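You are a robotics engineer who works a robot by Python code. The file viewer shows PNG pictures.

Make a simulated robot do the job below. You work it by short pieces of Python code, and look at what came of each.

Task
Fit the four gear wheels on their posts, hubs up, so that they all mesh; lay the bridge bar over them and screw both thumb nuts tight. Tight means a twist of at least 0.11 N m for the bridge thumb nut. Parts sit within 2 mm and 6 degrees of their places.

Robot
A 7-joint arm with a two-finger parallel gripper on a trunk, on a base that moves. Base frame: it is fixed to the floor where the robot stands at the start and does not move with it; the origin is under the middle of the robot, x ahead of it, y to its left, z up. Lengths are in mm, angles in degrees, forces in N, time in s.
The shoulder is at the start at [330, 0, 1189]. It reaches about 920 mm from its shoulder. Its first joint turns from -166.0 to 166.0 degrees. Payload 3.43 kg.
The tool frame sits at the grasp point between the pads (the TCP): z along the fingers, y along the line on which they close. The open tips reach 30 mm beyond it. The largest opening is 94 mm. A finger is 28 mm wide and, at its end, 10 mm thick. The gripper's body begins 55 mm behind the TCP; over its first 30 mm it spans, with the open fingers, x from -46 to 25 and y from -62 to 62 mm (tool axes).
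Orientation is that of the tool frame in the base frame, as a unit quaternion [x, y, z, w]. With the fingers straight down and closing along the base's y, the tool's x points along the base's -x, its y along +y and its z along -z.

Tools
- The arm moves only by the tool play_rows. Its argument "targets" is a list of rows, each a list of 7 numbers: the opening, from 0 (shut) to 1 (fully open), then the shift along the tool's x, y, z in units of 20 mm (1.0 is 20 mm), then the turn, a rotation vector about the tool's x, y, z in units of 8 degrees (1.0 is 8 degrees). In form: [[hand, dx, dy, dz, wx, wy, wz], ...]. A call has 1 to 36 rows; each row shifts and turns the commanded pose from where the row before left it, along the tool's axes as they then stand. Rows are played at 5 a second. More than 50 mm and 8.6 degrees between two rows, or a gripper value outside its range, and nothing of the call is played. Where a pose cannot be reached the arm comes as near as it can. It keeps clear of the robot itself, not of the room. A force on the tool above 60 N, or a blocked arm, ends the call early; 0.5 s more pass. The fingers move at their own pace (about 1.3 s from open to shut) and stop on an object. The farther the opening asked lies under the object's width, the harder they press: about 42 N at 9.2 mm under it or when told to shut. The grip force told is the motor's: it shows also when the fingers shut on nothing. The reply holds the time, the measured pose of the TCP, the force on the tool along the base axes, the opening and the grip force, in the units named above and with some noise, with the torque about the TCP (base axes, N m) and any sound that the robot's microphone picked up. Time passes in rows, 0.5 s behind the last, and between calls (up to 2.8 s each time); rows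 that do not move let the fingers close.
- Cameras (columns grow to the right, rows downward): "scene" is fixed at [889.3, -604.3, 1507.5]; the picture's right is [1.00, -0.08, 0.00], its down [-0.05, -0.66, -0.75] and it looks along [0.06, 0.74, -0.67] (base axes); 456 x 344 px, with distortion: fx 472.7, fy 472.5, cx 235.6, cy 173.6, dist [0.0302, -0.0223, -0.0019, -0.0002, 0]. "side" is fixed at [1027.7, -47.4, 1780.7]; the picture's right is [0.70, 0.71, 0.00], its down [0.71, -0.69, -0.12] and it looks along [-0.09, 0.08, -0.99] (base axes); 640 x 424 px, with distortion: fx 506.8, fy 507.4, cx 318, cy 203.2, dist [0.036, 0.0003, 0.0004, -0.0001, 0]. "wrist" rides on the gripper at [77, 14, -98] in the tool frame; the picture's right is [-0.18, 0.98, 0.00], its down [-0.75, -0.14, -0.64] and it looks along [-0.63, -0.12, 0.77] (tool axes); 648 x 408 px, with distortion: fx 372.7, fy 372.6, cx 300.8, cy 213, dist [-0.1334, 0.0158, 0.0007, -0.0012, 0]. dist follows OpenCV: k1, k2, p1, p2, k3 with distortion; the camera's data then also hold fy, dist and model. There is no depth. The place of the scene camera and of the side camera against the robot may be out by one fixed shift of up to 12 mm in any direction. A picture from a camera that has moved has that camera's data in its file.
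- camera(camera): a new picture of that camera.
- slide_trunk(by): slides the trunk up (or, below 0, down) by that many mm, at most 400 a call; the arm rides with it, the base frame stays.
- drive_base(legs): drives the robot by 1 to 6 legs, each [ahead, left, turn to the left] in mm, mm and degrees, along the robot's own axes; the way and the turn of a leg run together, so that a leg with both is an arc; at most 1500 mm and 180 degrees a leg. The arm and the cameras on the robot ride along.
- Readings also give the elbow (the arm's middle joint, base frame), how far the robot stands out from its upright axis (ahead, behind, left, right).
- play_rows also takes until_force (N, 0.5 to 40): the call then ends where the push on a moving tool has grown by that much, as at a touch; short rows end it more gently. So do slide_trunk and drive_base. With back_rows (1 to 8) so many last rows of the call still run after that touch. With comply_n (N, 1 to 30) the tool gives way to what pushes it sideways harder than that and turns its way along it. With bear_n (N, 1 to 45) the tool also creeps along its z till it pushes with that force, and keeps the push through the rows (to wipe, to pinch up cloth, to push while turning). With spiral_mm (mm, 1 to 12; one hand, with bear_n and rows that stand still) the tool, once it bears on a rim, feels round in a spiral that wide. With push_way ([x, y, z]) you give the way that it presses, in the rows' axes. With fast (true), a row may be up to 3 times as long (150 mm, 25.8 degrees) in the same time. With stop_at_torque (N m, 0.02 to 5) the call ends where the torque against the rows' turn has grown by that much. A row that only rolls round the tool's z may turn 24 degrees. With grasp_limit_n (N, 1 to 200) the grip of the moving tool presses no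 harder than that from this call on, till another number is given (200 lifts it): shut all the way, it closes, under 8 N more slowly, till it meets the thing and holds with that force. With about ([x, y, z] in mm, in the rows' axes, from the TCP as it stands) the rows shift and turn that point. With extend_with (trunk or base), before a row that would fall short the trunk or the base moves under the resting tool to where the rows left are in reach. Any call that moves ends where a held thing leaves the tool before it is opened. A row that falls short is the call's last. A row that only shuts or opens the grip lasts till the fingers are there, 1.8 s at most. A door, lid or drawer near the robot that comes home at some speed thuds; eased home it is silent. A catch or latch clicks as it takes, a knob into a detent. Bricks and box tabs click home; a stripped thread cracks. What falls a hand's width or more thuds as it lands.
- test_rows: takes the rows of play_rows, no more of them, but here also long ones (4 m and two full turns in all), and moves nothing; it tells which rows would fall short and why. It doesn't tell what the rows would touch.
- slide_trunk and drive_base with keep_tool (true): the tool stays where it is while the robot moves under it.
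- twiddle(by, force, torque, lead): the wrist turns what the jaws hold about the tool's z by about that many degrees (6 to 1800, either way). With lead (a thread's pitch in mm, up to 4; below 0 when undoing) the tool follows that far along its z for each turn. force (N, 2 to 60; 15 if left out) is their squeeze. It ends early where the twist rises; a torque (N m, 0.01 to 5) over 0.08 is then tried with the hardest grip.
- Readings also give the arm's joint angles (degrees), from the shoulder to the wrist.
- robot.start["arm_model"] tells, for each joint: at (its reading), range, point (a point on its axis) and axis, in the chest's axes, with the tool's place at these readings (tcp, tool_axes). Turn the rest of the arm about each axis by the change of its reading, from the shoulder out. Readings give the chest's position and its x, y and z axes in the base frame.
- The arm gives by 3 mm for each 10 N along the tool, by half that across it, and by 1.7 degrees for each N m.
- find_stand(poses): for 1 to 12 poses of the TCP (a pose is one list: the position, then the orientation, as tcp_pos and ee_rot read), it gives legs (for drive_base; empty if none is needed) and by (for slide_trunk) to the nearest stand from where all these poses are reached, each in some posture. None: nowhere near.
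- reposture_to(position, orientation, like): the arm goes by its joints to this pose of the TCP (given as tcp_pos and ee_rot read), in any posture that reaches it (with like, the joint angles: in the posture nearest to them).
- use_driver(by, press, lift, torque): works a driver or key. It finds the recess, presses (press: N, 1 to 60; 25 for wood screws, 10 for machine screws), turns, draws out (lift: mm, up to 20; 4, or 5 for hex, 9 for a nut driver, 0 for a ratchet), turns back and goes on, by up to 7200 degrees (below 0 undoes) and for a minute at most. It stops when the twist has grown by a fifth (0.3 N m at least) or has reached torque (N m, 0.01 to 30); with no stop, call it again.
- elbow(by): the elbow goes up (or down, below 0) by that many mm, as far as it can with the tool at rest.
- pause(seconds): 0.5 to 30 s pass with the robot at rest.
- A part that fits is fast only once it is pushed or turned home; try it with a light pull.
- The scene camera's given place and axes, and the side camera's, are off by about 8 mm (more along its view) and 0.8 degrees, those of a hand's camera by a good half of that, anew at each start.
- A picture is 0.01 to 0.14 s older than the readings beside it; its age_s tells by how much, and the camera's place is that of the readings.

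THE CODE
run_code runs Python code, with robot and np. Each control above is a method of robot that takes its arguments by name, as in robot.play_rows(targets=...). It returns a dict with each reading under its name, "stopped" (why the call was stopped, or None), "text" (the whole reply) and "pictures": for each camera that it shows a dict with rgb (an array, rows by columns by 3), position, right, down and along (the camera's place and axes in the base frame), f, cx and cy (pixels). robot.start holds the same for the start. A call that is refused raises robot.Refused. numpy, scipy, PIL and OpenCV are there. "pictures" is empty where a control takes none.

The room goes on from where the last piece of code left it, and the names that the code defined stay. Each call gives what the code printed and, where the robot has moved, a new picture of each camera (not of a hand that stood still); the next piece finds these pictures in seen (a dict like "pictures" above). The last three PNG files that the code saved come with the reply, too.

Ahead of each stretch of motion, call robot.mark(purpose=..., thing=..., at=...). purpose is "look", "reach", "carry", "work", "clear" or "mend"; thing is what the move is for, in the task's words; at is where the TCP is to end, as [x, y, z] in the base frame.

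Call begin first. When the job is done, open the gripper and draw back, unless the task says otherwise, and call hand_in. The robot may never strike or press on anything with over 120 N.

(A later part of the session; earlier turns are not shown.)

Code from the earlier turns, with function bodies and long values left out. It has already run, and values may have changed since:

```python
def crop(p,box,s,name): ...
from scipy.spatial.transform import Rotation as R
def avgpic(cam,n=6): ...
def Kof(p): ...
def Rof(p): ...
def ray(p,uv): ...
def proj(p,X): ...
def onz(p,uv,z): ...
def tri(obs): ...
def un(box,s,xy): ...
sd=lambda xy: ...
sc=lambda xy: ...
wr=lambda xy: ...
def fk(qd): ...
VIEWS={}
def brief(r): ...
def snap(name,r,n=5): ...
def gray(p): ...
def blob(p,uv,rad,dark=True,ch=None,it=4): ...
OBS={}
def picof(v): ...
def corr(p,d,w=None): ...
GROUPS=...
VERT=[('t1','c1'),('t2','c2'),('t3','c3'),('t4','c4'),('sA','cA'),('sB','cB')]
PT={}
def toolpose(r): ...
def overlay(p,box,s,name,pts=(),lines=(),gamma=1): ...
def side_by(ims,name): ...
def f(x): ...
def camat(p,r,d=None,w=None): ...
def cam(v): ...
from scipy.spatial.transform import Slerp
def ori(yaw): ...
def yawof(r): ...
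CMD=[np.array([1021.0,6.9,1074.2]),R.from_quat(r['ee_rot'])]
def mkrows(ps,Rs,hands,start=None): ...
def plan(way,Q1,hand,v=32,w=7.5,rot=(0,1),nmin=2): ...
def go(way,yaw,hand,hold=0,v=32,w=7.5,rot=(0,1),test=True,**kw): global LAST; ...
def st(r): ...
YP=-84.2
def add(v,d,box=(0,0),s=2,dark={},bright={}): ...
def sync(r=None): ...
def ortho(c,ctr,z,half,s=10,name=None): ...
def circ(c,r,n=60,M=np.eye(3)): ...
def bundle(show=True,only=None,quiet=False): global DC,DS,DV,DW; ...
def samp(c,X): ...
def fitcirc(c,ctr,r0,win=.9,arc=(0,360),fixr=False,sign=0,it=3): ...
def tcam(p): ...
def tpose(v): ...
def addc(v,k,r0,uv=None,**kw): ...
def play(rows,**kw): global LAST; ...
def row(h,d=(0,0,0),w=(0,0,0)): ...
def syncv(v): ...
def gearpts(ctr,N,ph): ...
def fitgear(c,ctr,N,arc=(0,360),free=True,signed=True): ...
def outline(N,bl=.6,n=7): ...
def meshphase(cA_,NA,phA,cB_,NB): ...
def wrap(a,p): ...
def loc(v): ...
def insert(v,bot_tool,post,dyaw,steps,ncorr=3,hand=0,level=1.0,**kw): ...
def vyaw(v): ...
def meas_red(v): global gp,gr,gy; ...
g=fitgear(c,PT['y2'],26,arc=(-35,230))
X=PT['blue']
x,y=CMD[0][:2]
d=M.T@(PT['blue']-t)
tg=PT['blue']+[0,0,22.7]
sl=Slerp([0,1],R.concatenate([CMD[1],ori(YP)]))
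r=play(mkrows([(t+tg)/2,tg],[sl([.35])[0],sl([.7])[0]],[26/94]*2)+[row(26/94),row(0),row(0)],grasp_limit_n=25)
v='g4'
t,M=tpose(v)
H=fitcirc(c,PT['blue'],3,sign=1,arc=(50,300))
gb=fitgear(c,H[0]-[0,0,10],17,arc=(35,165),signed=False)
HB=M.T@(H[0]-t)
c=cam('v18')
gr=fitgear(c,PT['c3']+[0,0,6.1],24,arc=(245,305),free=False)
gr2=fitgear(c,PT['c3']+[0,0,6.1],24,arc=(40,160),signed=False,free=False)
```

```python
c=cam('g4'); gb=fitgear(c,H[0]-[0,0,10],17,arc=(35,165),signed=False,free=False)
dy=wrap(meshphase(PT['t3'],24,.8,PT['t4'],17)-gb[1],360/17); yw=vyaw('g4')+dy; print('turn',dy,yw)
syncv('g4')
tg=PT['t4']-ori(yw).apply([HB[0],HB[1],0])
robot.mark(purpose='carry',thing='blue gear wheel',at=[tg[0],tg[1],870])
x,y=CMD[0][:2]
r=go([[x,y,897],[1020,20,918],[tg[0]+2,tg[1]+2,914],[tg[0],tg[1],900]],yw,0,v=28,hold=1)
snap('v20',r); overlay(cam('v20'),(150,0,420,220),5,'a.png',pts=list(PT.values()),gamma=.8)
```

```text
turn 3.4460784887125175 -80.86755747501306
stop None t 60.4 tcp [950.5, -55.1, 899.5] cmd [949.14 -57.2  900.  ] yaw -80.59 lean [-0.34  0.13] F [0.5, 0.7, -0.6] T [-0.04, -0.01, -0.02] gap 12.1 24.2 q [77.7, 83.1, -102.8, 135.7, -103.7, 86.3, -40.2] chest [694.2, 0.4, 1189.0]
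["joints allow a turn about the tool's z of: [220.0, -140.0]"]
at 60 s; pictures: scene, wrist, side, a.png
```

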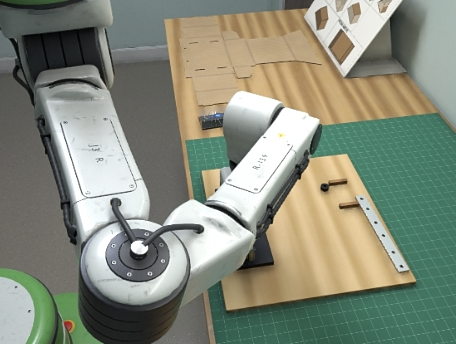

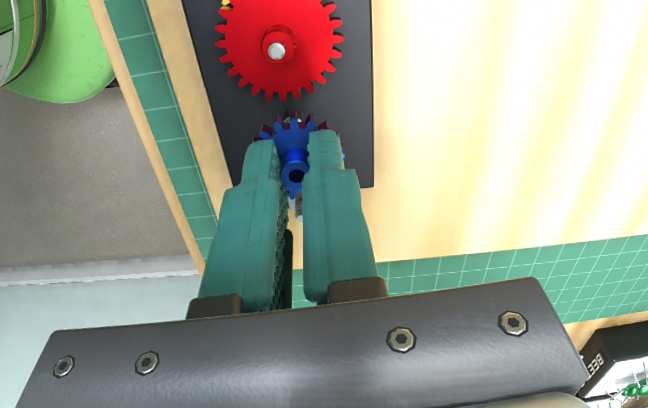

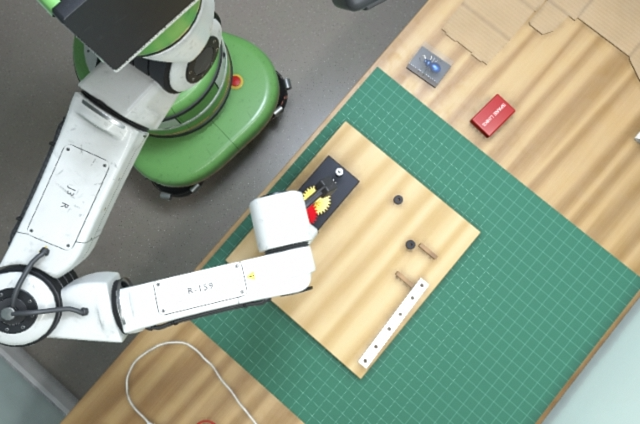

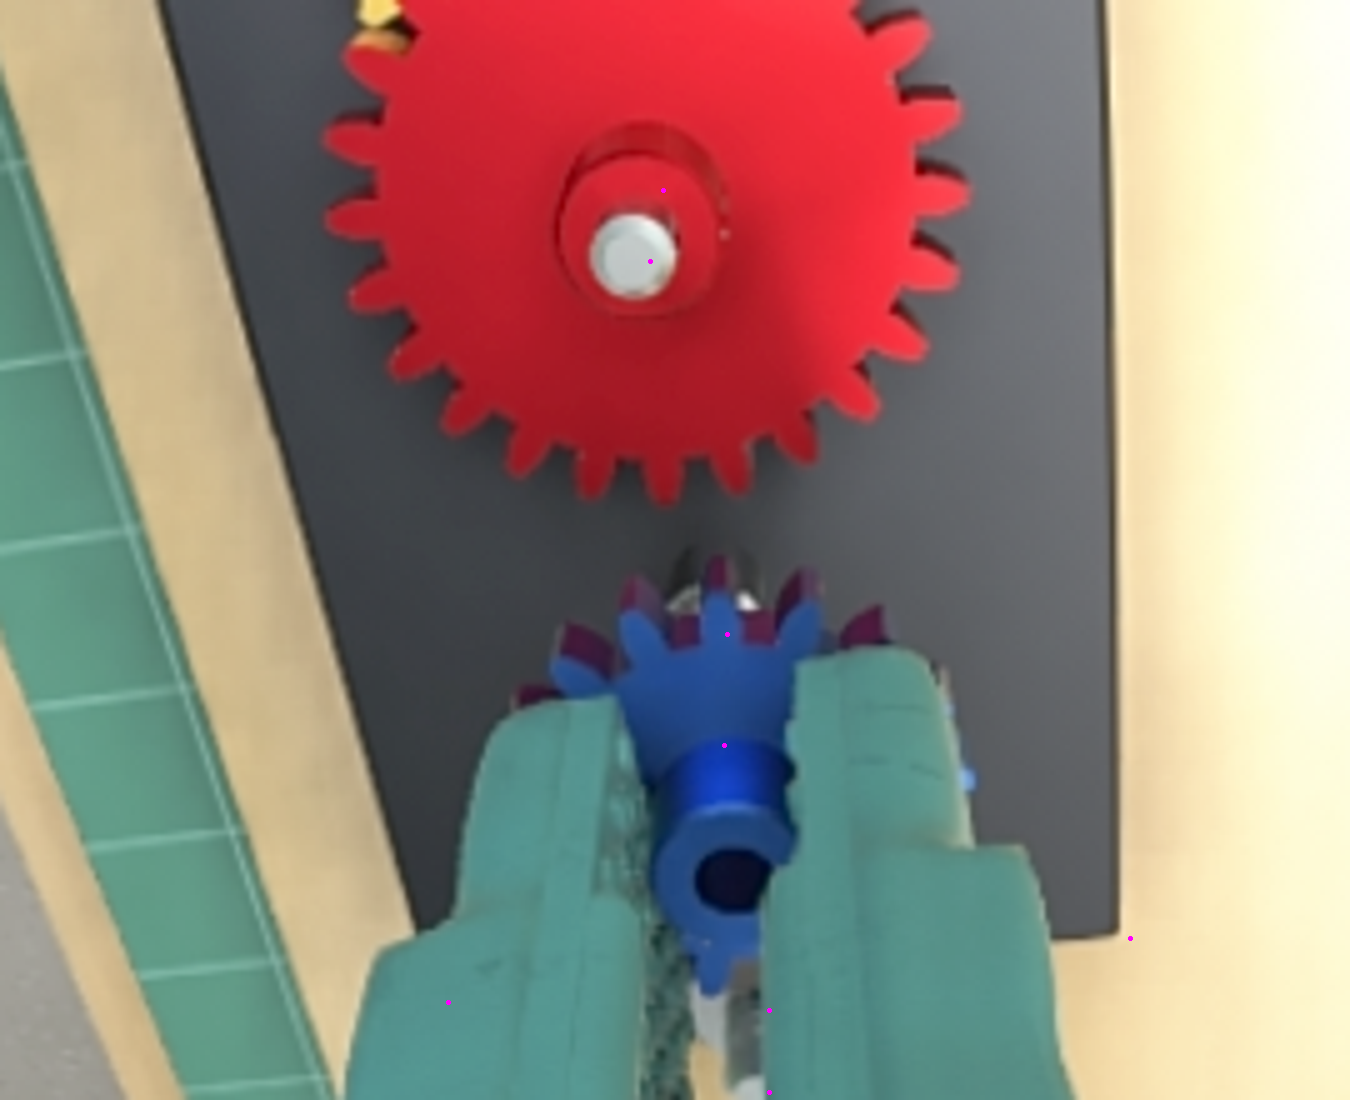

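```python
PT['r3']=PT['c3']+[0,0,6.3]; VERT.append(('t3','r3'))
def meas_blue(v,uv=None):
    global gr,gb
    addc(v,'t3',3,uv,sign=-1,win=1.5); loc(v); addc(v,'t3',3,sign=-1)
    c=cam(v); g=fitgear(c,PT['r3'],24,arc=(165,395),signed=False); OBS[(v,'r3')]=tuple(proj(c,g[0])[0]); loc(v)
    c=cam(v); t,M=tpose(v)
    gr=fitgear(c,PT['r3'],24,arc=(165,395),signed=False); H=fitcirc(c,t+M@HB,3,sign=1,arc=(50,300)); gb=fitgear(c,H[0]+M@[0,0,10],17,arc=(40,170),signed=False,free=False)
    print('gr',gr,'\ngb',gb,M.T@(H[0]-t),'\npost',PT['t4'],'tool',t,np.degrees(M[:2,2]))
    dy=wrap(meshphase(PT['t3'],24,gr[1],PT['t4'],17)-gb[1],360/17); print('turn',dy); return dy
add('v20',{'p3':(1118,935)},(150,0),5)
dy=meas_blue('v20',un((150,0),5,(633,255)))
assert abs(dy)<2
r=insert('v20',[.6,-.27,38.6],PT['t4'],dy,[1.2,1.2,1.2],level=.5)
snap('v21',r); dy=meas_blue('v21')
overlay(cam('v21'),(200,0,390,220),5,'a.png',pts=[PT['t3'],PT['p3']],lines=[gearpts(gb[0],17,gb[1]),gearpts(gr[0],24,gr[1])])
```

```text
p3 [373.2 186.6] shift [0. 0.] pred err [-2.41 -0.72]
v20 t3 [-1.3  0.4  0. ] r 3.08 e 0.028
loc v20 [ 1.3  -0.33  0.24 -0.01 -0.02  0.01] {'p3': [0.1, 0.0], 't3': [0.0, 0.0]}
v20 t3 [-0.03 -0.    0.  ] r 3.1 e 0.026
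loc v20 [ 1.27 -0.33  0.27 -0.01 -0.    0.03] {'p3': [0.1, -0.0], 't3': [0.3, -0.1], 'r3': [-0.4, 0.1]}
gr (array([944.82, -15.73, 837.79]), np.float64(0.8275146225877665), np.float64(41.22786423402709)) 
gb (array([951.23, -54.87, 867.21]), np.float64(7.805463005514705), np.float64(22.4465237074719)) [ 0.54 -0.26 22.57] 
post [948.8  -56.7  852.79] tool [951.77 -55.43 899.77] [-0.33  0.12]
turn -0.3730391218525675
shift [-2.5  -1.86]
stop None t 61.5 tcp [947.6, -59.4, 894.9] cmd [949.27 -57.3  896.17] yaw -80.92 lean [-0.09  0.07] F [-0.1, -0.2, -0.8] T [0.0, 0.02, -0.03] gap 12.1 23.5 q [78.9, 82.9, -103.6, 136.2, -104.7, 85.7, -40.4] chest [695.3, -0.6, 1187.9]
["joints allow a turn about the tool's z of: [220.0, -140.0]"]
v21 t3 [-0.28 -0.09  0.  ] r 2.83 e 0.099
loc v21 [ 0.27  0.08 -0.03  0.   -0.   -0.  ] {'t3': [0.0, -0.0]}
v21 t3 [-0.09 -0.06  0.  ] r 2.91 e 0.061
loc v21 [ 0.34  0.21  0.04  0.02  0.   -0.  ] {'t3': [0.1, 0.2], 'r3': [-0.1, -0.2]}
gr (array([944.68, -15.88, 837.79]), np.float64(1.2127900981883086), np.float64(45.315088115615076)) 
gb (array([947.55, -58.63, 862.37]), np.float64(7.558249080882353), np.float64(22.300249941857643)) [ 0.54 -0.26 22.57] 
post [948.8  -56.7  852.79] tool [947.94 -59.19 894.94] [-0.09  0.1 ]
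turn -0.6697435157151048
at 61 s; pictures: scene, wrist, side, a.png
```

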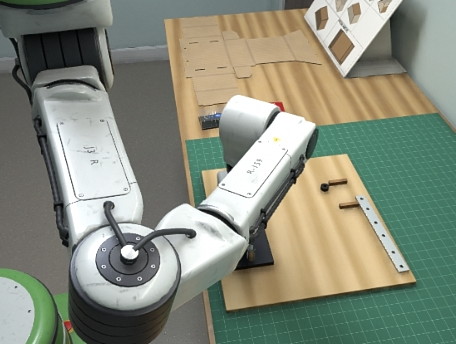

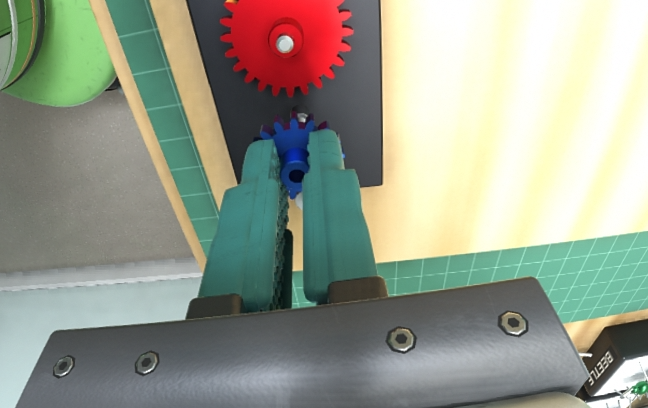

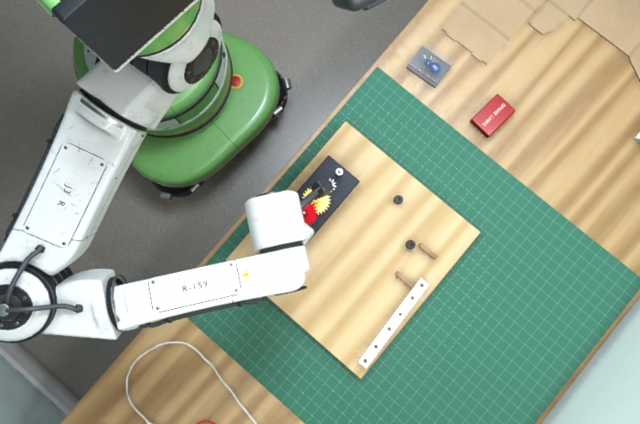

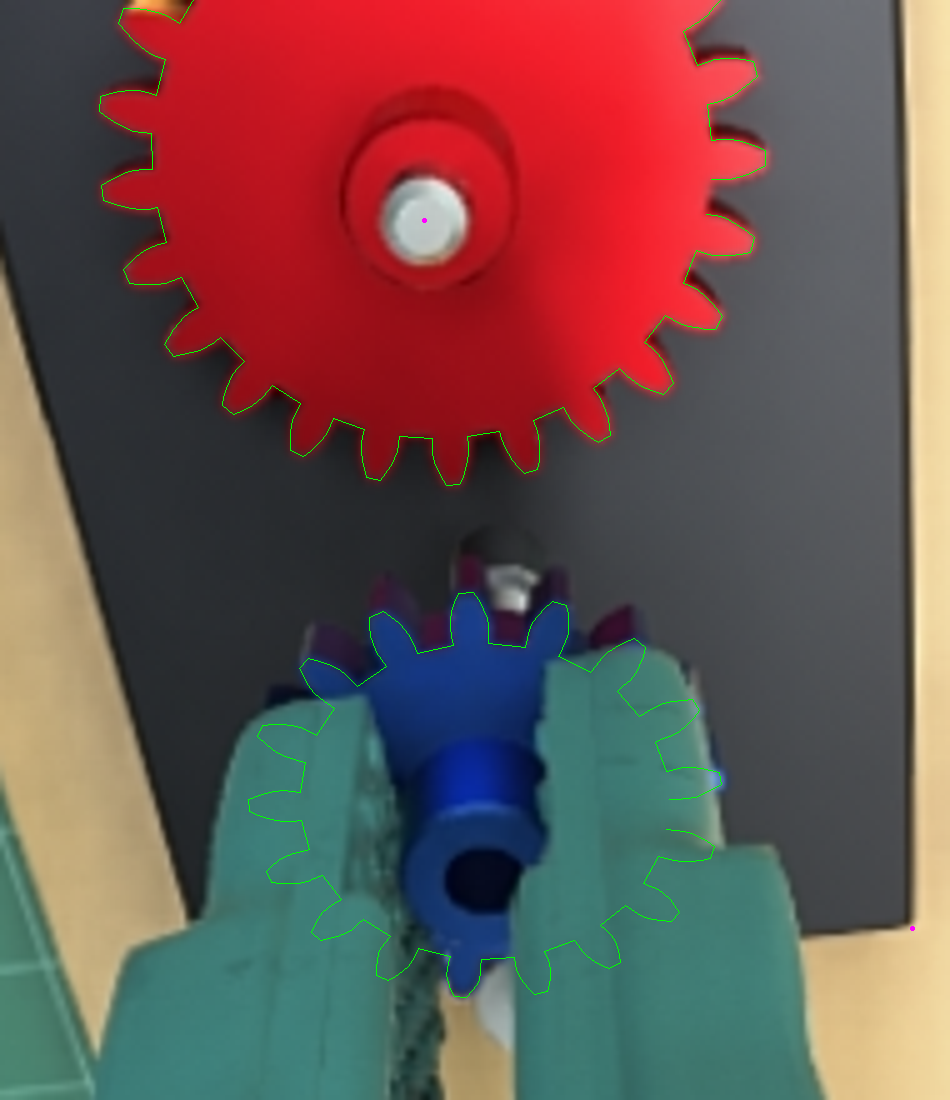

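```python
def nudge(v,dxyz,dyaw=0,n=2,hand=0,hold=1,**kw):
    syncv(v); d=CMD[1].inv().apply(dxyz)
    return play([row(hand,d/n,(0,0,-dyaw/n))]*n+[row(hand)]*hold,**kw)
r=nudge('v21',[1.0,1.5,0],-.4)
snap('v22',r); dy=meas_blue('v22')
```

```text
stop None t 62.2 tcp [947.4, -58.3, 896.0] cmd [948.94 -57.69 894.94] yaw -81.56 lean [0. 0.] F [-0.6, -0.1, -0.4] T [0.01, 0.01, 0.01] gap 12.1 24.4 q [78.6, 82.8, -103.5, 136.2, -104.7, 85.9, -39.6] chest [695.3, -0.6, 1187.9]
["joints allow a turn about the tool's z of: [220.0, -140.0]"]
v22 t3 [-0.95 -0.71  0.  ] r 3.05 e 0.052
loc v22 [ 0.91  0.65 -0.2   0.   -0.01 -0.01] {'t3': [0.0, -0.0]}
v22 t3 [-0.07  0.    0.  ] r 3.08 e 0.028
loc v22 [ 0.88  0.66 -0.18  0.01  0.02 -0.01] {'t3': [0.4, 0.0], 'r3': [-0.3, -0.1]}
gr (array([944.77, -15.81, 837.79]), np.float64(0.8053152098575271), np.float64(43.46728795510722)) 
gb (array([947.94, -57.13, 863.25]), np.float64(6.9630539838005525), np.float64(22.597807970421066)) [ 0.54 -0.25 22.57] 
post [948.8  -56.7  852.79] tool [948.28 -57.64 895.82] [-0.02  0.01]
turn 0.5007102472454594
at 62 s; pictures: scene, wrist, side
```

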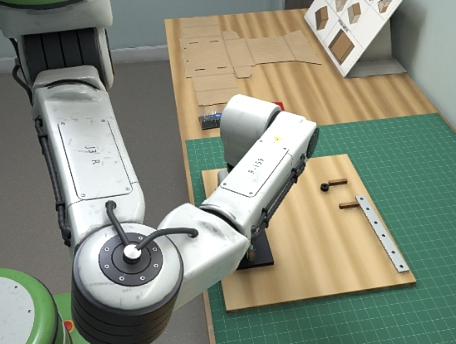

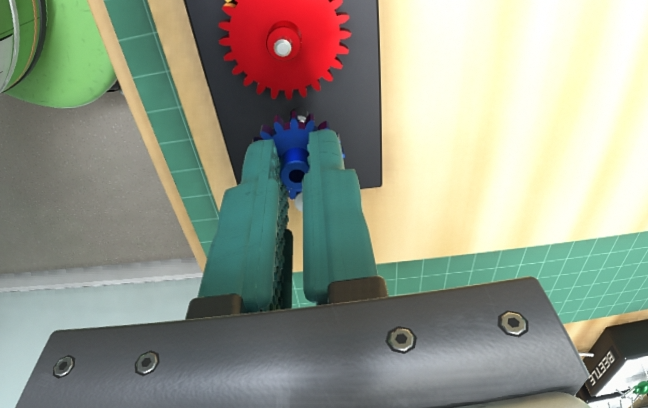

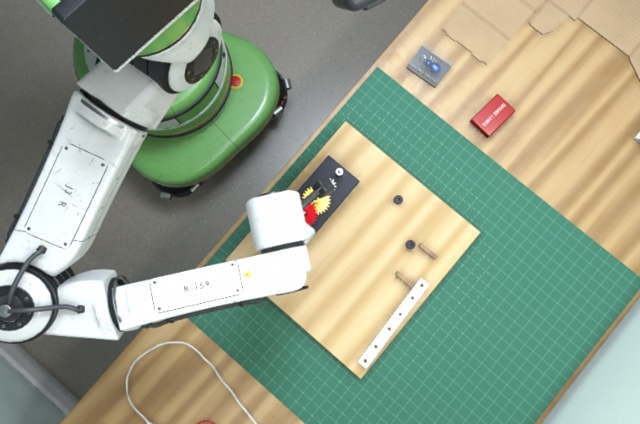

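```python
r=insert('v22',[.55,-.27,38.6],PT['t4']+[-.1,0,0],.3,[.7,.8,1.2,1.5,2,3,3,2,2,1.5,1.5,1.5,1.5,1.5,1.2,1,1,.7],ncorr=2,level=0,until_force=7)
snap('v23',r); overlay(cam('v23'),(150,0,420,270),4,'a.png',gamma=.8)
```

```text
shift [0.78 0.42]
planned [949.06 -57.21 868.22]
stop stopped in row 18: the force on the tool changed by as much as was asked; the commanded pose now lies on the row's line, as far along as the tool got t 66.6 tcp [948.9, -56.8, 870.7] cmd [948.9 -56.8 870.7] yaw -81.08 lean [0. 0.] F [-0.7, -0.3, 1.0] T [-0.04, -0.01, -0.02] gap 12.1 24.3 q [78.5, 81.1, -107.2, 134.6, -108.4, 84.2, -40.7] chest [695.2, -0.6, 1187.9]
["joints allow a turn about the tool's z of: [230.0, -140.0]", "stopped in row 18: the force on the tool changed by as much as was asked; the commanded pose now lies on the row's line, as far along as the tool got"]
at 67 s; pictures: scene, wrist, side, a.png
```

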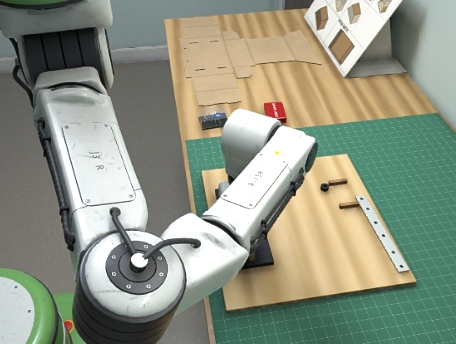

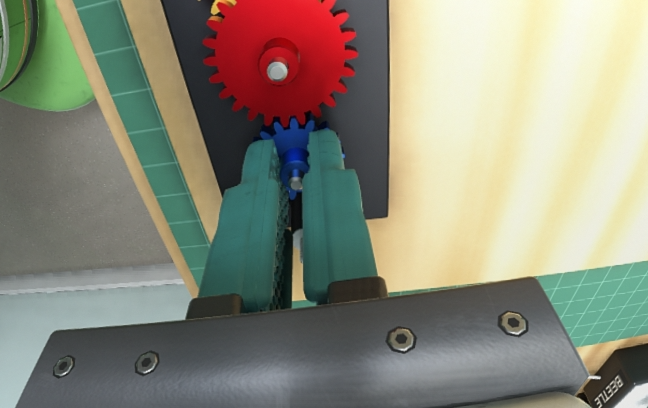

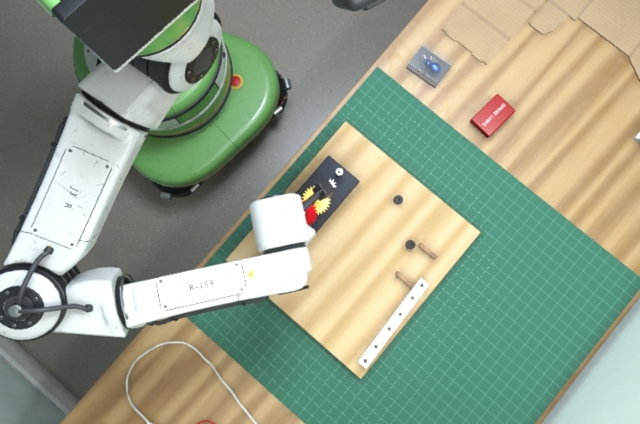

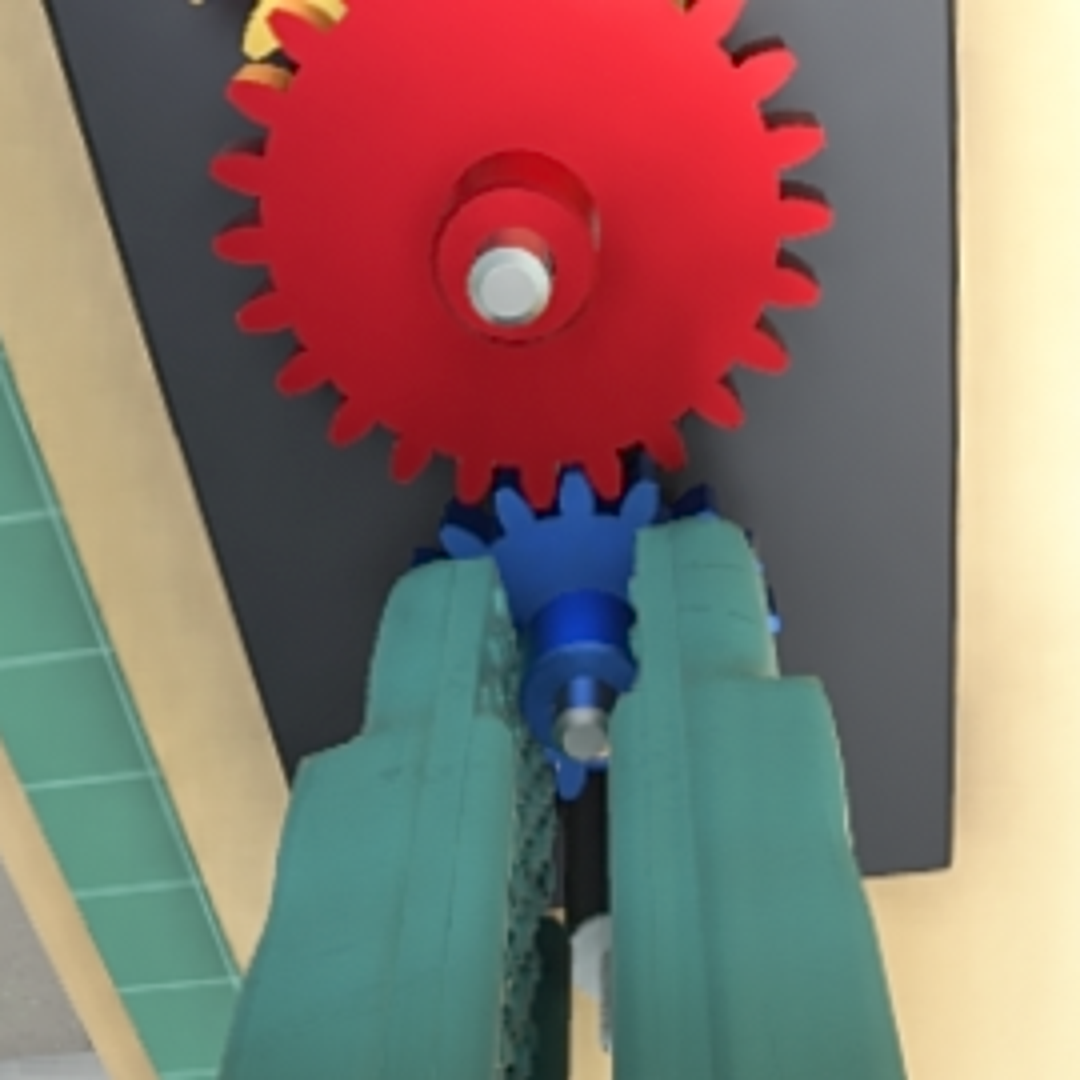

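```python
robot.mark(purpose='clear',thing='blue gear wheel',at=[949,-57,872])
r=play([row(26/94,(0,0,-1.5)),row(26/94)])
snap('v24',r); v='v24'
addc(v,'t3',3,sign=-1,win=1.5); loc(v); addc(v,'t3',3,sign=-1); c=cam(v); g=fitgear(c,PT['r3'],24,arc=(165,395),signed=False); OBS[(v,'r3')]=tuple(proj(c,g[0])[0]); loc(v)
overlay(cam(v),(190,0,400,320),4,'a.png',pts=list(PT.values()),gamma=.8)
hs=np.array([PT['h%d'%i] for i in range(1,7)]); ps_=np.array([PT[k] for k in['cA','t1','t2','t3','t4','cB']])
print(np.linalg.norm(np.diff(hs[:,:2],axis=0),axis=1),np.linalg.norm(np.diff(ps_[:,:2],axis=0),axis=1))
def lineyaw(P): return np.degrees(np.arctan(-np.polyfit(P[:,1],P[:,0],1)[0]))-90
YB=lineyaw(hs); print(YB,lineyaw(ps_))
X=(PT['h1']+PT['h6'])/2; syncv(v)
robot.mark(purpose='reach',thing='bridge bar',at=[X[0],X[1],841])
x,y=CMD[0][:2]
way=[[x,y,892],[x,y,922],[X[0],X[1],910],[X[0],X[1],872],[X[0],X[1],849]]
print(robot.test_rows(targets=plan(way,ori(YB),36/94))['text'])
r=go(way,YB,36/94,v=28)
snap('v25',r); t,M=toolpose(r)
overlay(cam('v25'),(170,0,430,320),4,'b.png',pts=list(hs),lines=[[t+M@[0,0,10],t+M@[0,0,40]]])
```

```text
stop None t 67.4 tcp [950.4, -58.8, 871.5] cmd [948.9 -56.8 872.2] yaw -81.08 lean [0. 0.] F [-0.3, 0.7, 0.5] T [-0.02, -0.01, 0.0] gap 26.1 0.0 q [78.5, 81.2, -107.1, 134.7, -108.2, 84.2, -40.6] chest [695.3, -0.6, 1188.0]
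["joints allow a turn about the tool's z of: [230.0, -140.0]"]
v24 t3 [ 0.76 -0.95  0.  ] r 2.75 e 0.113
loc v24 [-0.76  0.88 -0.19  0.    0.    0.01] {'t3': [-0.0, -0.0]}
v24 t3 [ 0.11 -0.36  0.  ] r 3.03 e 0.047
loc v24 [-0.93  1.3  -0.14  0.02  0.03  0.01] {'t3': [0.3, 0.1], 'r3': [-0.4, -0.2]}
[29.74 38.32 34.21 41.31 32.63] [29.65 38.14 34.18 41.12 32.68]
-81.83146416386136 -84.1534338730183
every row is in reach
stop None t 71.0 tcp [1208.5, -37.6, 846.8] cmd [1208.52  -35.87  849.  ] yaw -81.97 lean [0.08 0.09] F [-0.6, 1.0, 0.4] T [0.02, -0.02, 0.01] gap 36.2 0.0 q [49.0, 78.8, -97.8, 83.3, -100.3, 80.9, -62.2] chest [695.4, -0.6, 1188.0]
["joints allow a turn about the tool's z of: [240.0, -110.0]"]
at 71 s; pictures: scene, wrist, side, a.png, b.png
```

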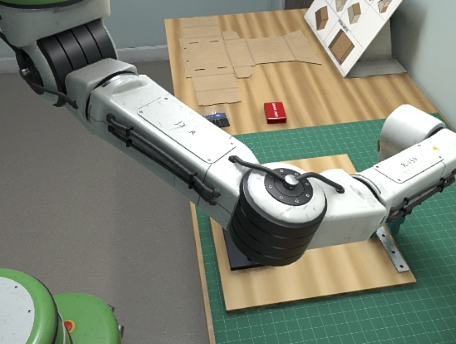

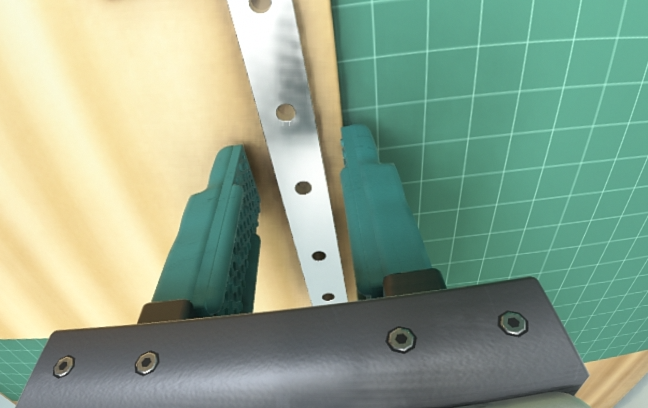

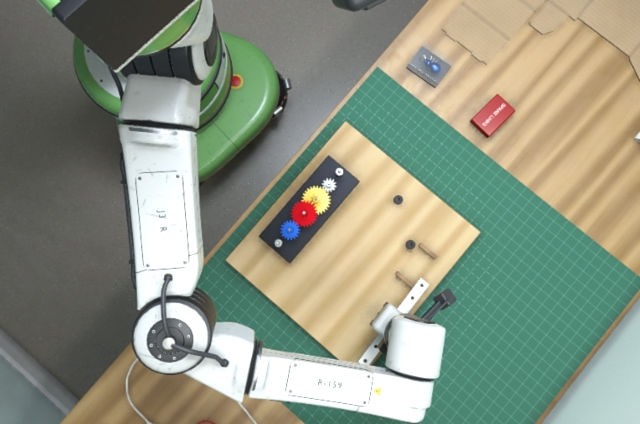

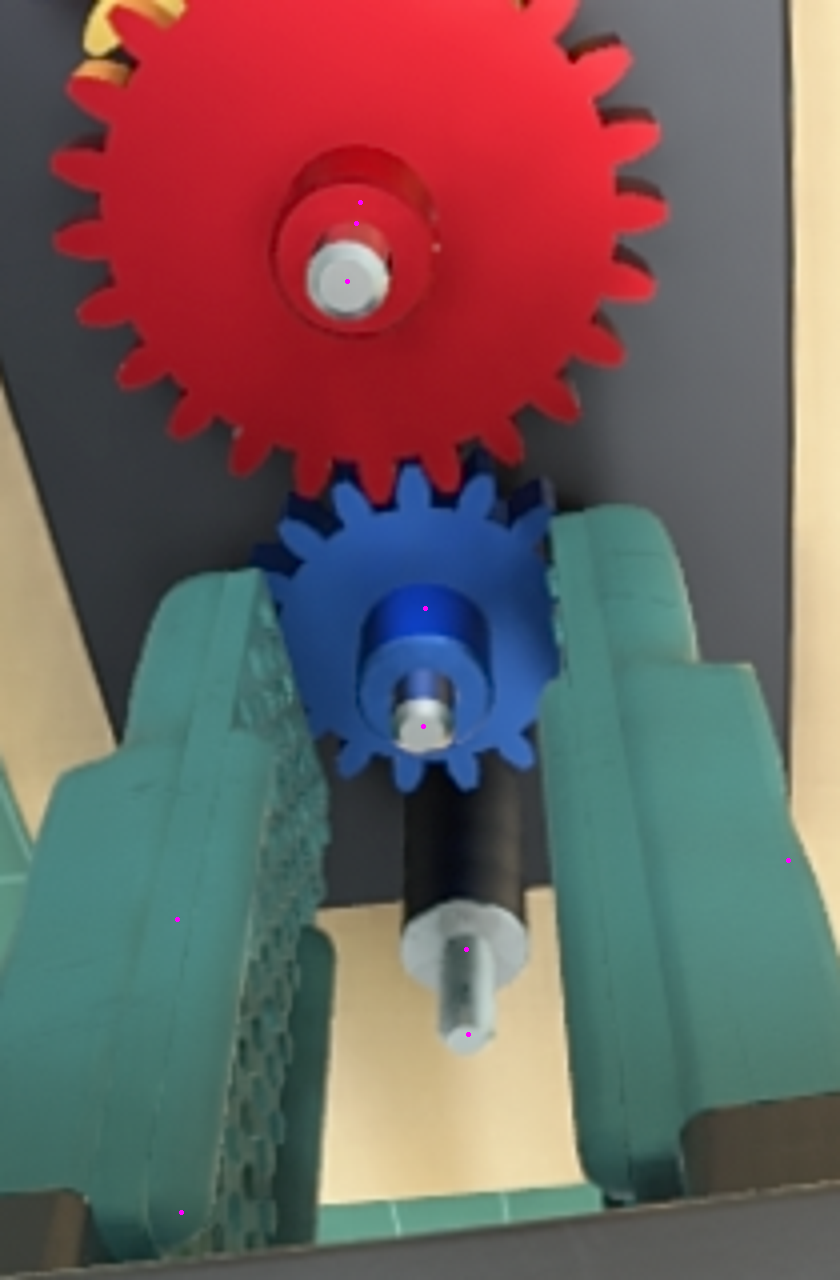

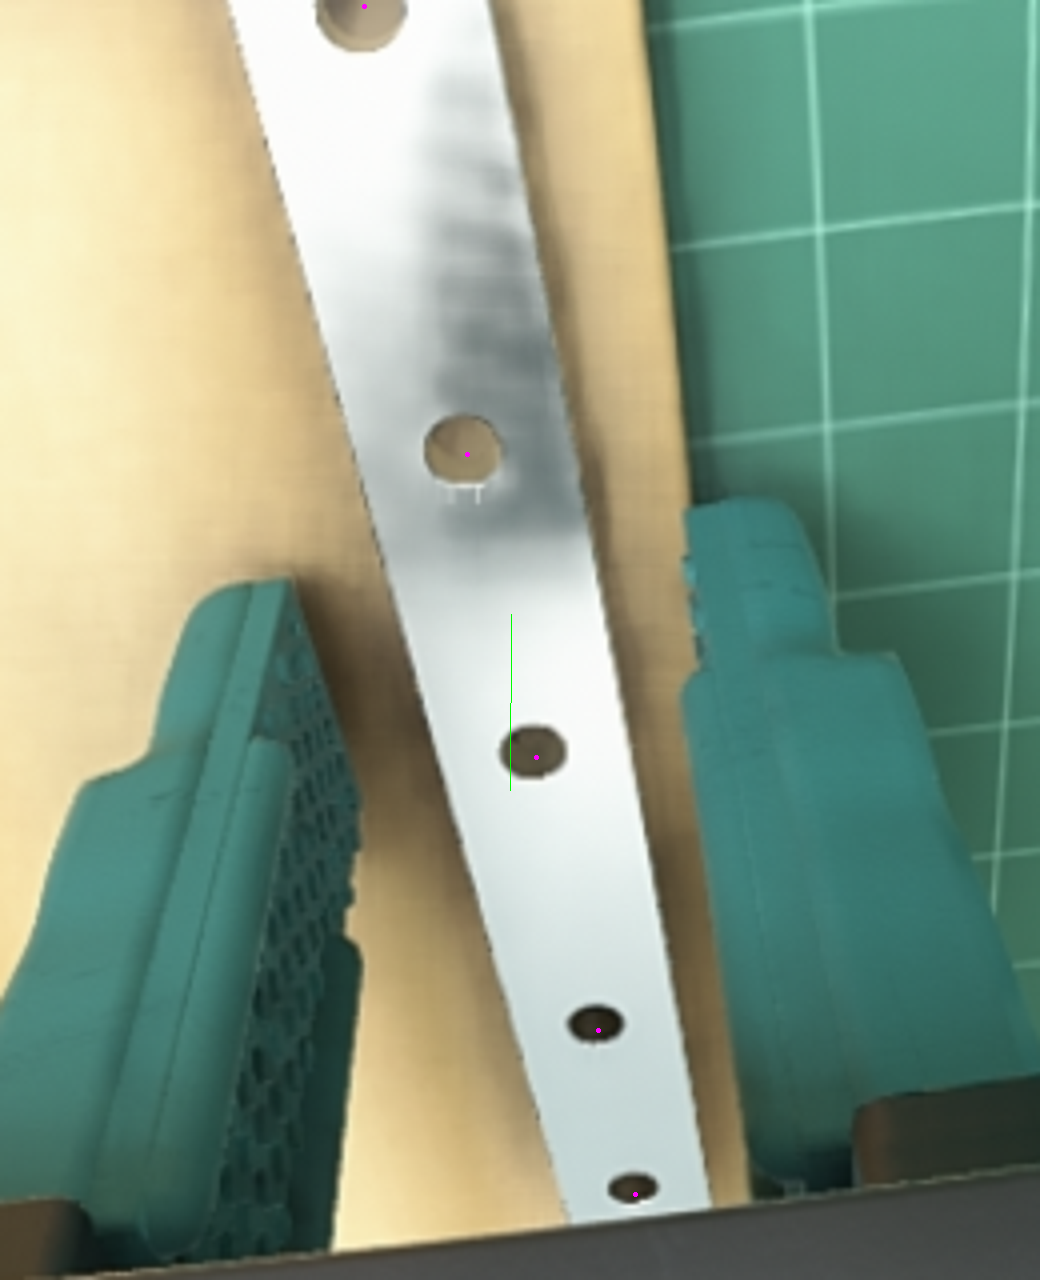

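```python
v='v25'
for i in range(2):
    for k in['h3','h4','h5','h6']: addc(v,k,3.3,sign=0,win=1.5 if i==0 else .8)
    addc(v,'h2',3.3,sign=1,arc=(185,355)); loc(v)
t,M=tpose(v); X=(PT['h1']+PT['h6'])/2; d=np.array([X[0],X[1],840.6])-t; print(t,d,YB-vyaw(v))
syncv(v); dl=M.T@d; dl[0]*=.5
r=play([row(30/94,dl/4,(0,0,-(YB-vyaw(v))/4))]*4,until_force=3)
r=play([row(0),row(0)],grasp_limit_n=35)
snap('g5',r); overlay(cam('g5'),(170,0,430,320),4,'b.png',pts=list(hs))
```

```text
v25 h3 [-0.48  0.5   0.  ] r 3.45 e 0.064
v25 h4 [-0.4   0.68  0.  ] r 3.42 e 0.039
v25 h5 [-0.31  1.2   0.  ] r 3.28 e 0.045
v25 h6 [-0.41  1.43  0.  ] r 3.29 e 0.058
v25 h2 [-0.38  0.15  0.  ] r 3.59 e 0.035
loc v25 [ 0.43 -0.02  1.   -0.03 -0.01 -0.06] {'h3': [0.2, 0.1], 'h4': [-0.0, -0.1], 'h5': [-0.2, 0.1], 'h6': [0.0, 0.0], 'h2': [-0.1, -0.0]}
v25 h3 [-0.11  0.01  0.  ] r 3.48 e 0.057
v25 h4 [ 0.   -0.08  0.  ] r 3.45 e 0.046
v25 h5 [0.1  0.09 0.  ] r 3.3 e 0.046
v25 h6 [-0.01  0.04  0.  ] r 3.32 e 0.058
v25 h2 [ 0.02 -0.01  0.  ] r 3.62 e 0.035
loc v25 [ 0.43 -0.02  0.99 -0.03 -0.01 -0.06] {'h3': [0.3, 0.0], 'h4': [-0.0, -0.1], 'h5': [-0.2, 0.1], 'h6': [0.0, 0.0], 'h2': [-0.1, -0.0]}
[1208.93  -37.62  847.79] [-0.41  1.74 -7.19] 0.1999899791618276
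stop None t 72.1 tcp [1208.7, -35.7, 843.3] cmd [1208.65  -36.75  840.6 ] yaw -81.97 lean [0.08 0.09] F [0.3, -0.6, 0.4] T [-0.01, 0.02, 0.03] gap 30.0 0.1 q [48.6, 78.4, -98.2, 82.9, -100.6, 80.5, -62.1] chest [695.4, -0.6, 1188.0]
["joints allow a turn about the tool's z of: [240.0, -110.0]"]
stop None t 73.3 tcp [1208.7, -35.7, 842.8] cmd [1208.65  -36.75  840.6 ] yaw -81.72 lean [0. 0.] F [0.5, 0.4, 0.1] T [-0.06, -0.03, 0.02] gap 19.2 33.3 q [48.6, 78.4, -98.2, 82.8, -100.6, 80.4, -62.5] chest [695.3, -0.6, 1188.0]
['mean force: [0.22, 0.09, -0.02]', "joints allow a turn about the tool's z of: [240.0, -110.0]"]
at 73 s; pictures: scene, wrist, side, b.png
```

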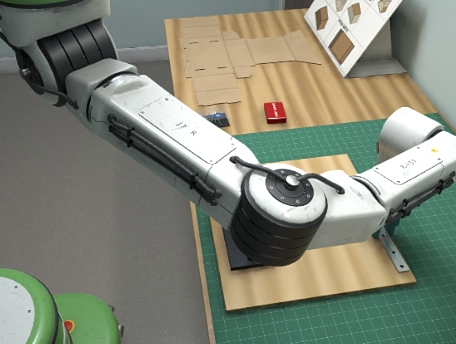

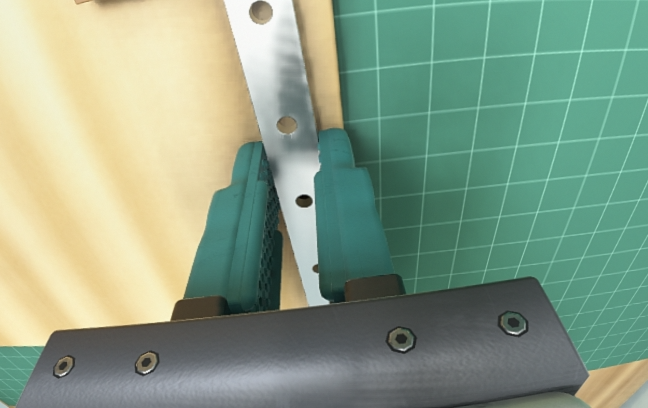

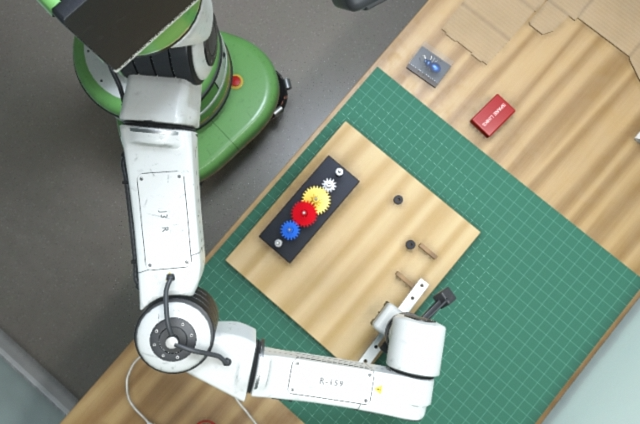

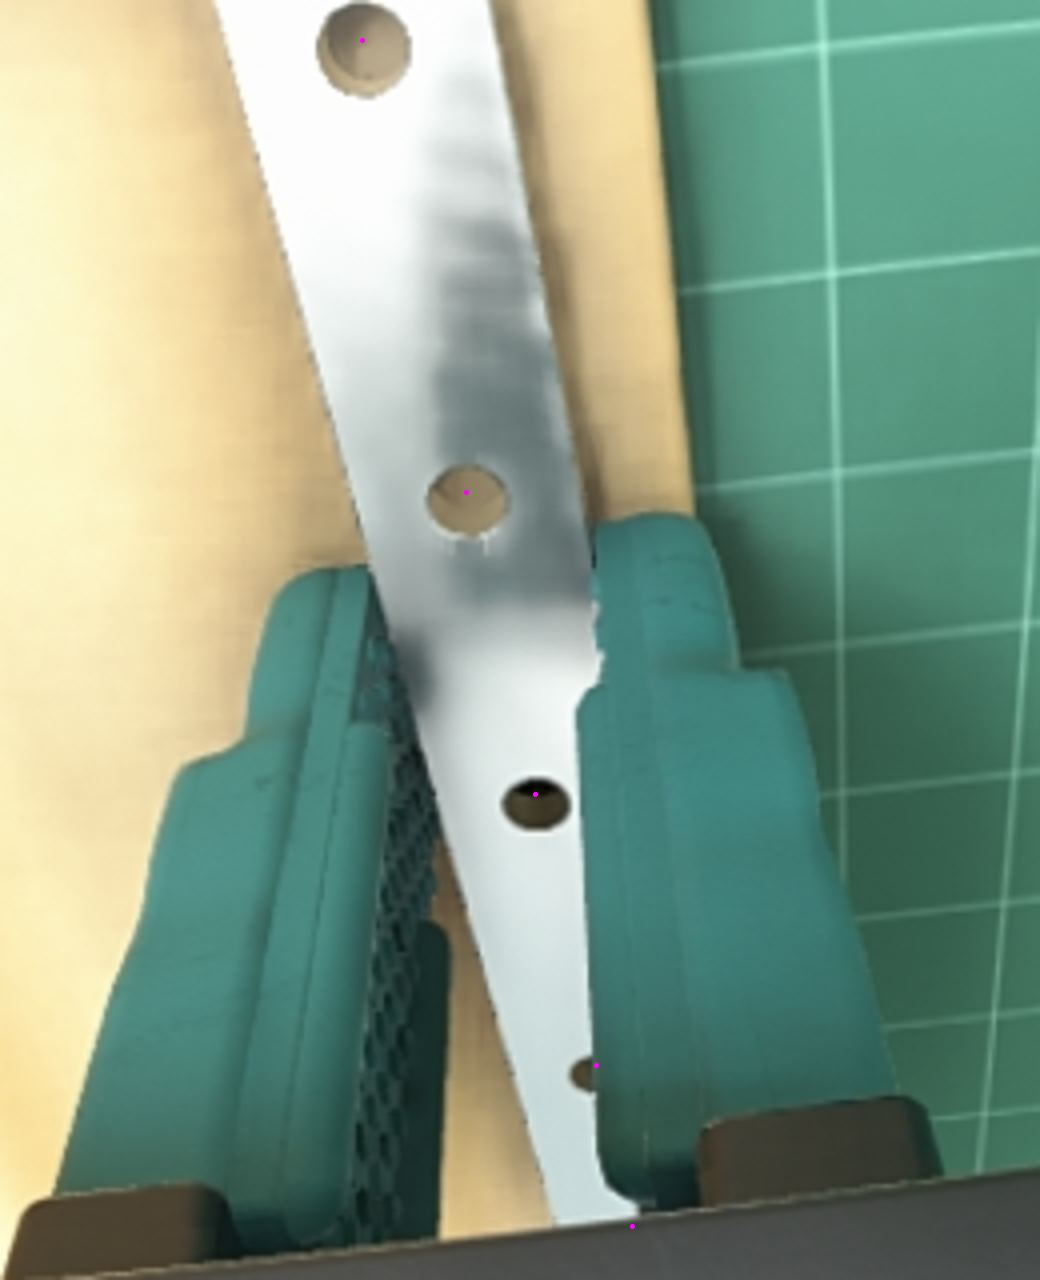

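```python
v='g5'
for i in range(2):
    for k in['h2','h3','h4']: addc(v,k,3.4,sign=0,win=1.5 if i==0 else .7)
    loc(v)
t,M=tpose(v); print(t); HBAR=np.array([M.T@(h-t) for h in hs]); print(HBAR)
c=cam('v14'); u=(PT['h6']-PT['h1']); u/=np.linalg.norm(u); n=np.array([u[1],-u[0],0])
e=PT['h6']+10*u+10*n
side_by([overlay(c,(505,140,585,220),8,None,pts=[e,e-[0,0,4],e-[0,0,6]]),overlay(cam(v),(230,115,350,215),6,None,gamma=.7,pts=[t+M@np.array(a) for a in[(13.6,-9.6,30),(13.6,9.6,30),(13.6,-10,HBAR[2,2]),(13.6,10,HBAR[2,2])]])],'a.png')
```

```text
g5 h2 [-0.05 -0.61  0.  ] r 3.59 e 0.07
g5 h3 [-0.01 -0.7   0.  ] r 3.51 e 0.077
g5 h4 [ 0.   -1.25  0.  ] r 3.41 e 0.059
loc g5 [-0.03  0.43 -0.81  0.03  0.    0.  ] {'h2': [-0.0, -0.1], 'h3': [-0.0, 0.4], 'h4': [0.0, -0.3]}
g5 h2 [ 0.01 -0.05  0.  ] r 3.55 e 0.066
g5 h3 [0.01 0.14 0.  ] r 3.48 e 0.065
g5 h4 [ 0.02 -0.18  0.  ] r 3.39 e 0.059
loc g5 [-0.04  0.47 -0.77  0.03  0.   -0.  ] {'h2': [-0.0, -0.1], 'h3': [0.0, 0.4], 'h4': [-0.0, -0.3]}
[1208.66  -35.23  842.03]
[[ 87.47  -0.07  27.09]
 [ 57.74  -0.13  27.08]
 [ 19.42  -0.2   27.08]
 [-14.79  -0.24  27.06]
 [-56.1   -0.36  27.01]
 [-88.73  -0.39  26.98]]
at 73 s; pictures: a.png
```

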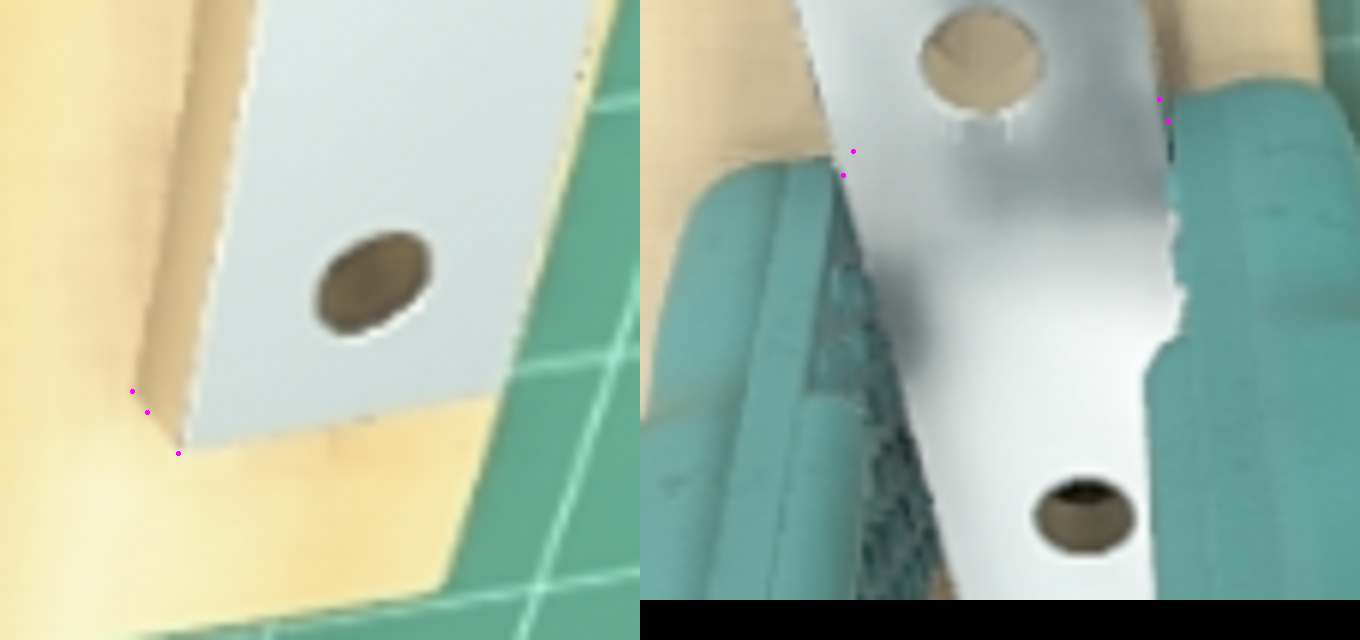

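```python
syncv('g5'); MID=(PT['cA']+PT['cB'])/2
robot.mark(purpose='carry',thing='bridge bar',at=[MID[0],MID[1],881])
r=play([row(0,(0,0,-d)) for d in(2,3,5,6)])
snap('g6',r)
def barinhand(v):
    tc=tcam(VIEWS[v]['p']); out=[]
    for i in(1,2,3):
        X,rr,e=fitcirc(tc,HBAR[i],3.45,sign=0,win=.8); out.append(X); print(i+1,X-HBAR[i],rr,e)
    return np.array(out)
a=barinhand('g5'); b=barinhand('g6')
if np.abs(a-b).max()<.6 and r['finger_gap']>18:
    yw=lineyaw(ps_); tg=MID-ori(yw).apply((HBAR[0]+HBAR[5])/2); x,y=CMD[0][:2]
    r=go([[x,y,908],[1040,-12,918],[tg[0]+4,tg[1],915],[tg[0],tg[1],902]],yw,0,v=24,hold=1)
    snap('v26',r); barinhand('v26'); overlay(cam('v26'),(150,0,420,260),4,'a.png',pts=list(PT.values()))
```

```text
stop None t 74.5 tcp [1208.6, -34.8, 857.2] cmd [1208.67  -35.24  858.03] yaw -81.56 lean [-0.09  0.07] F [-0.2, 0.4, -1.1] T [-0.02, 0.04, 0.0] gap 19.2 32.6 q [48.8, 79.7, -97.4, 83.7, -99.5, 81.5, -62.1] chest [695.4, -0.6, 1188.0]
["joints allow a turn about the tool's z of: [240.0, -110.0]"]
2 [-0.02 -0.    0.  ] 3.56 0.061
3 [0.16 0.01 0.  ] 3.48 0.066
4 [-0.18 -0.02  0.  ] 3.39 0.05
2 [ 0.03 -0.05  0.  ] 3.51 0.044
3 [ 0.08 -0.04  0.  ] 3.4 0.072
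4 [-0.17  0.    0.  ] 3.4 0.054
stop None t 77.8 tcp [943.9, 0.8, 902.0] cmd [943.37  -1.13 902.  ] yaw -84.32 lean [-0.01  0.16] F [0.2, 0.1, -0.2] T [0.0, 0.02, 0.02] gap 19.2 32.9 q [66.9, 81.7, -102.2, 138.5, -104.6, 88.1, -23.0] chest [695.3, -0.6, 1188.2]
["joints allow a turn about the tool's z of: [200.0, -150.0]"]
2 [ 0.02 -0.08  0.  ] 3.47 0.049
3 [ 0.04 -0.05  0.  ] 3.4 0.036
4 [-0.14  0.01  0.  ] 3.34 0.056
at 78 s; pictures: scene, wrist, side, a.png
```

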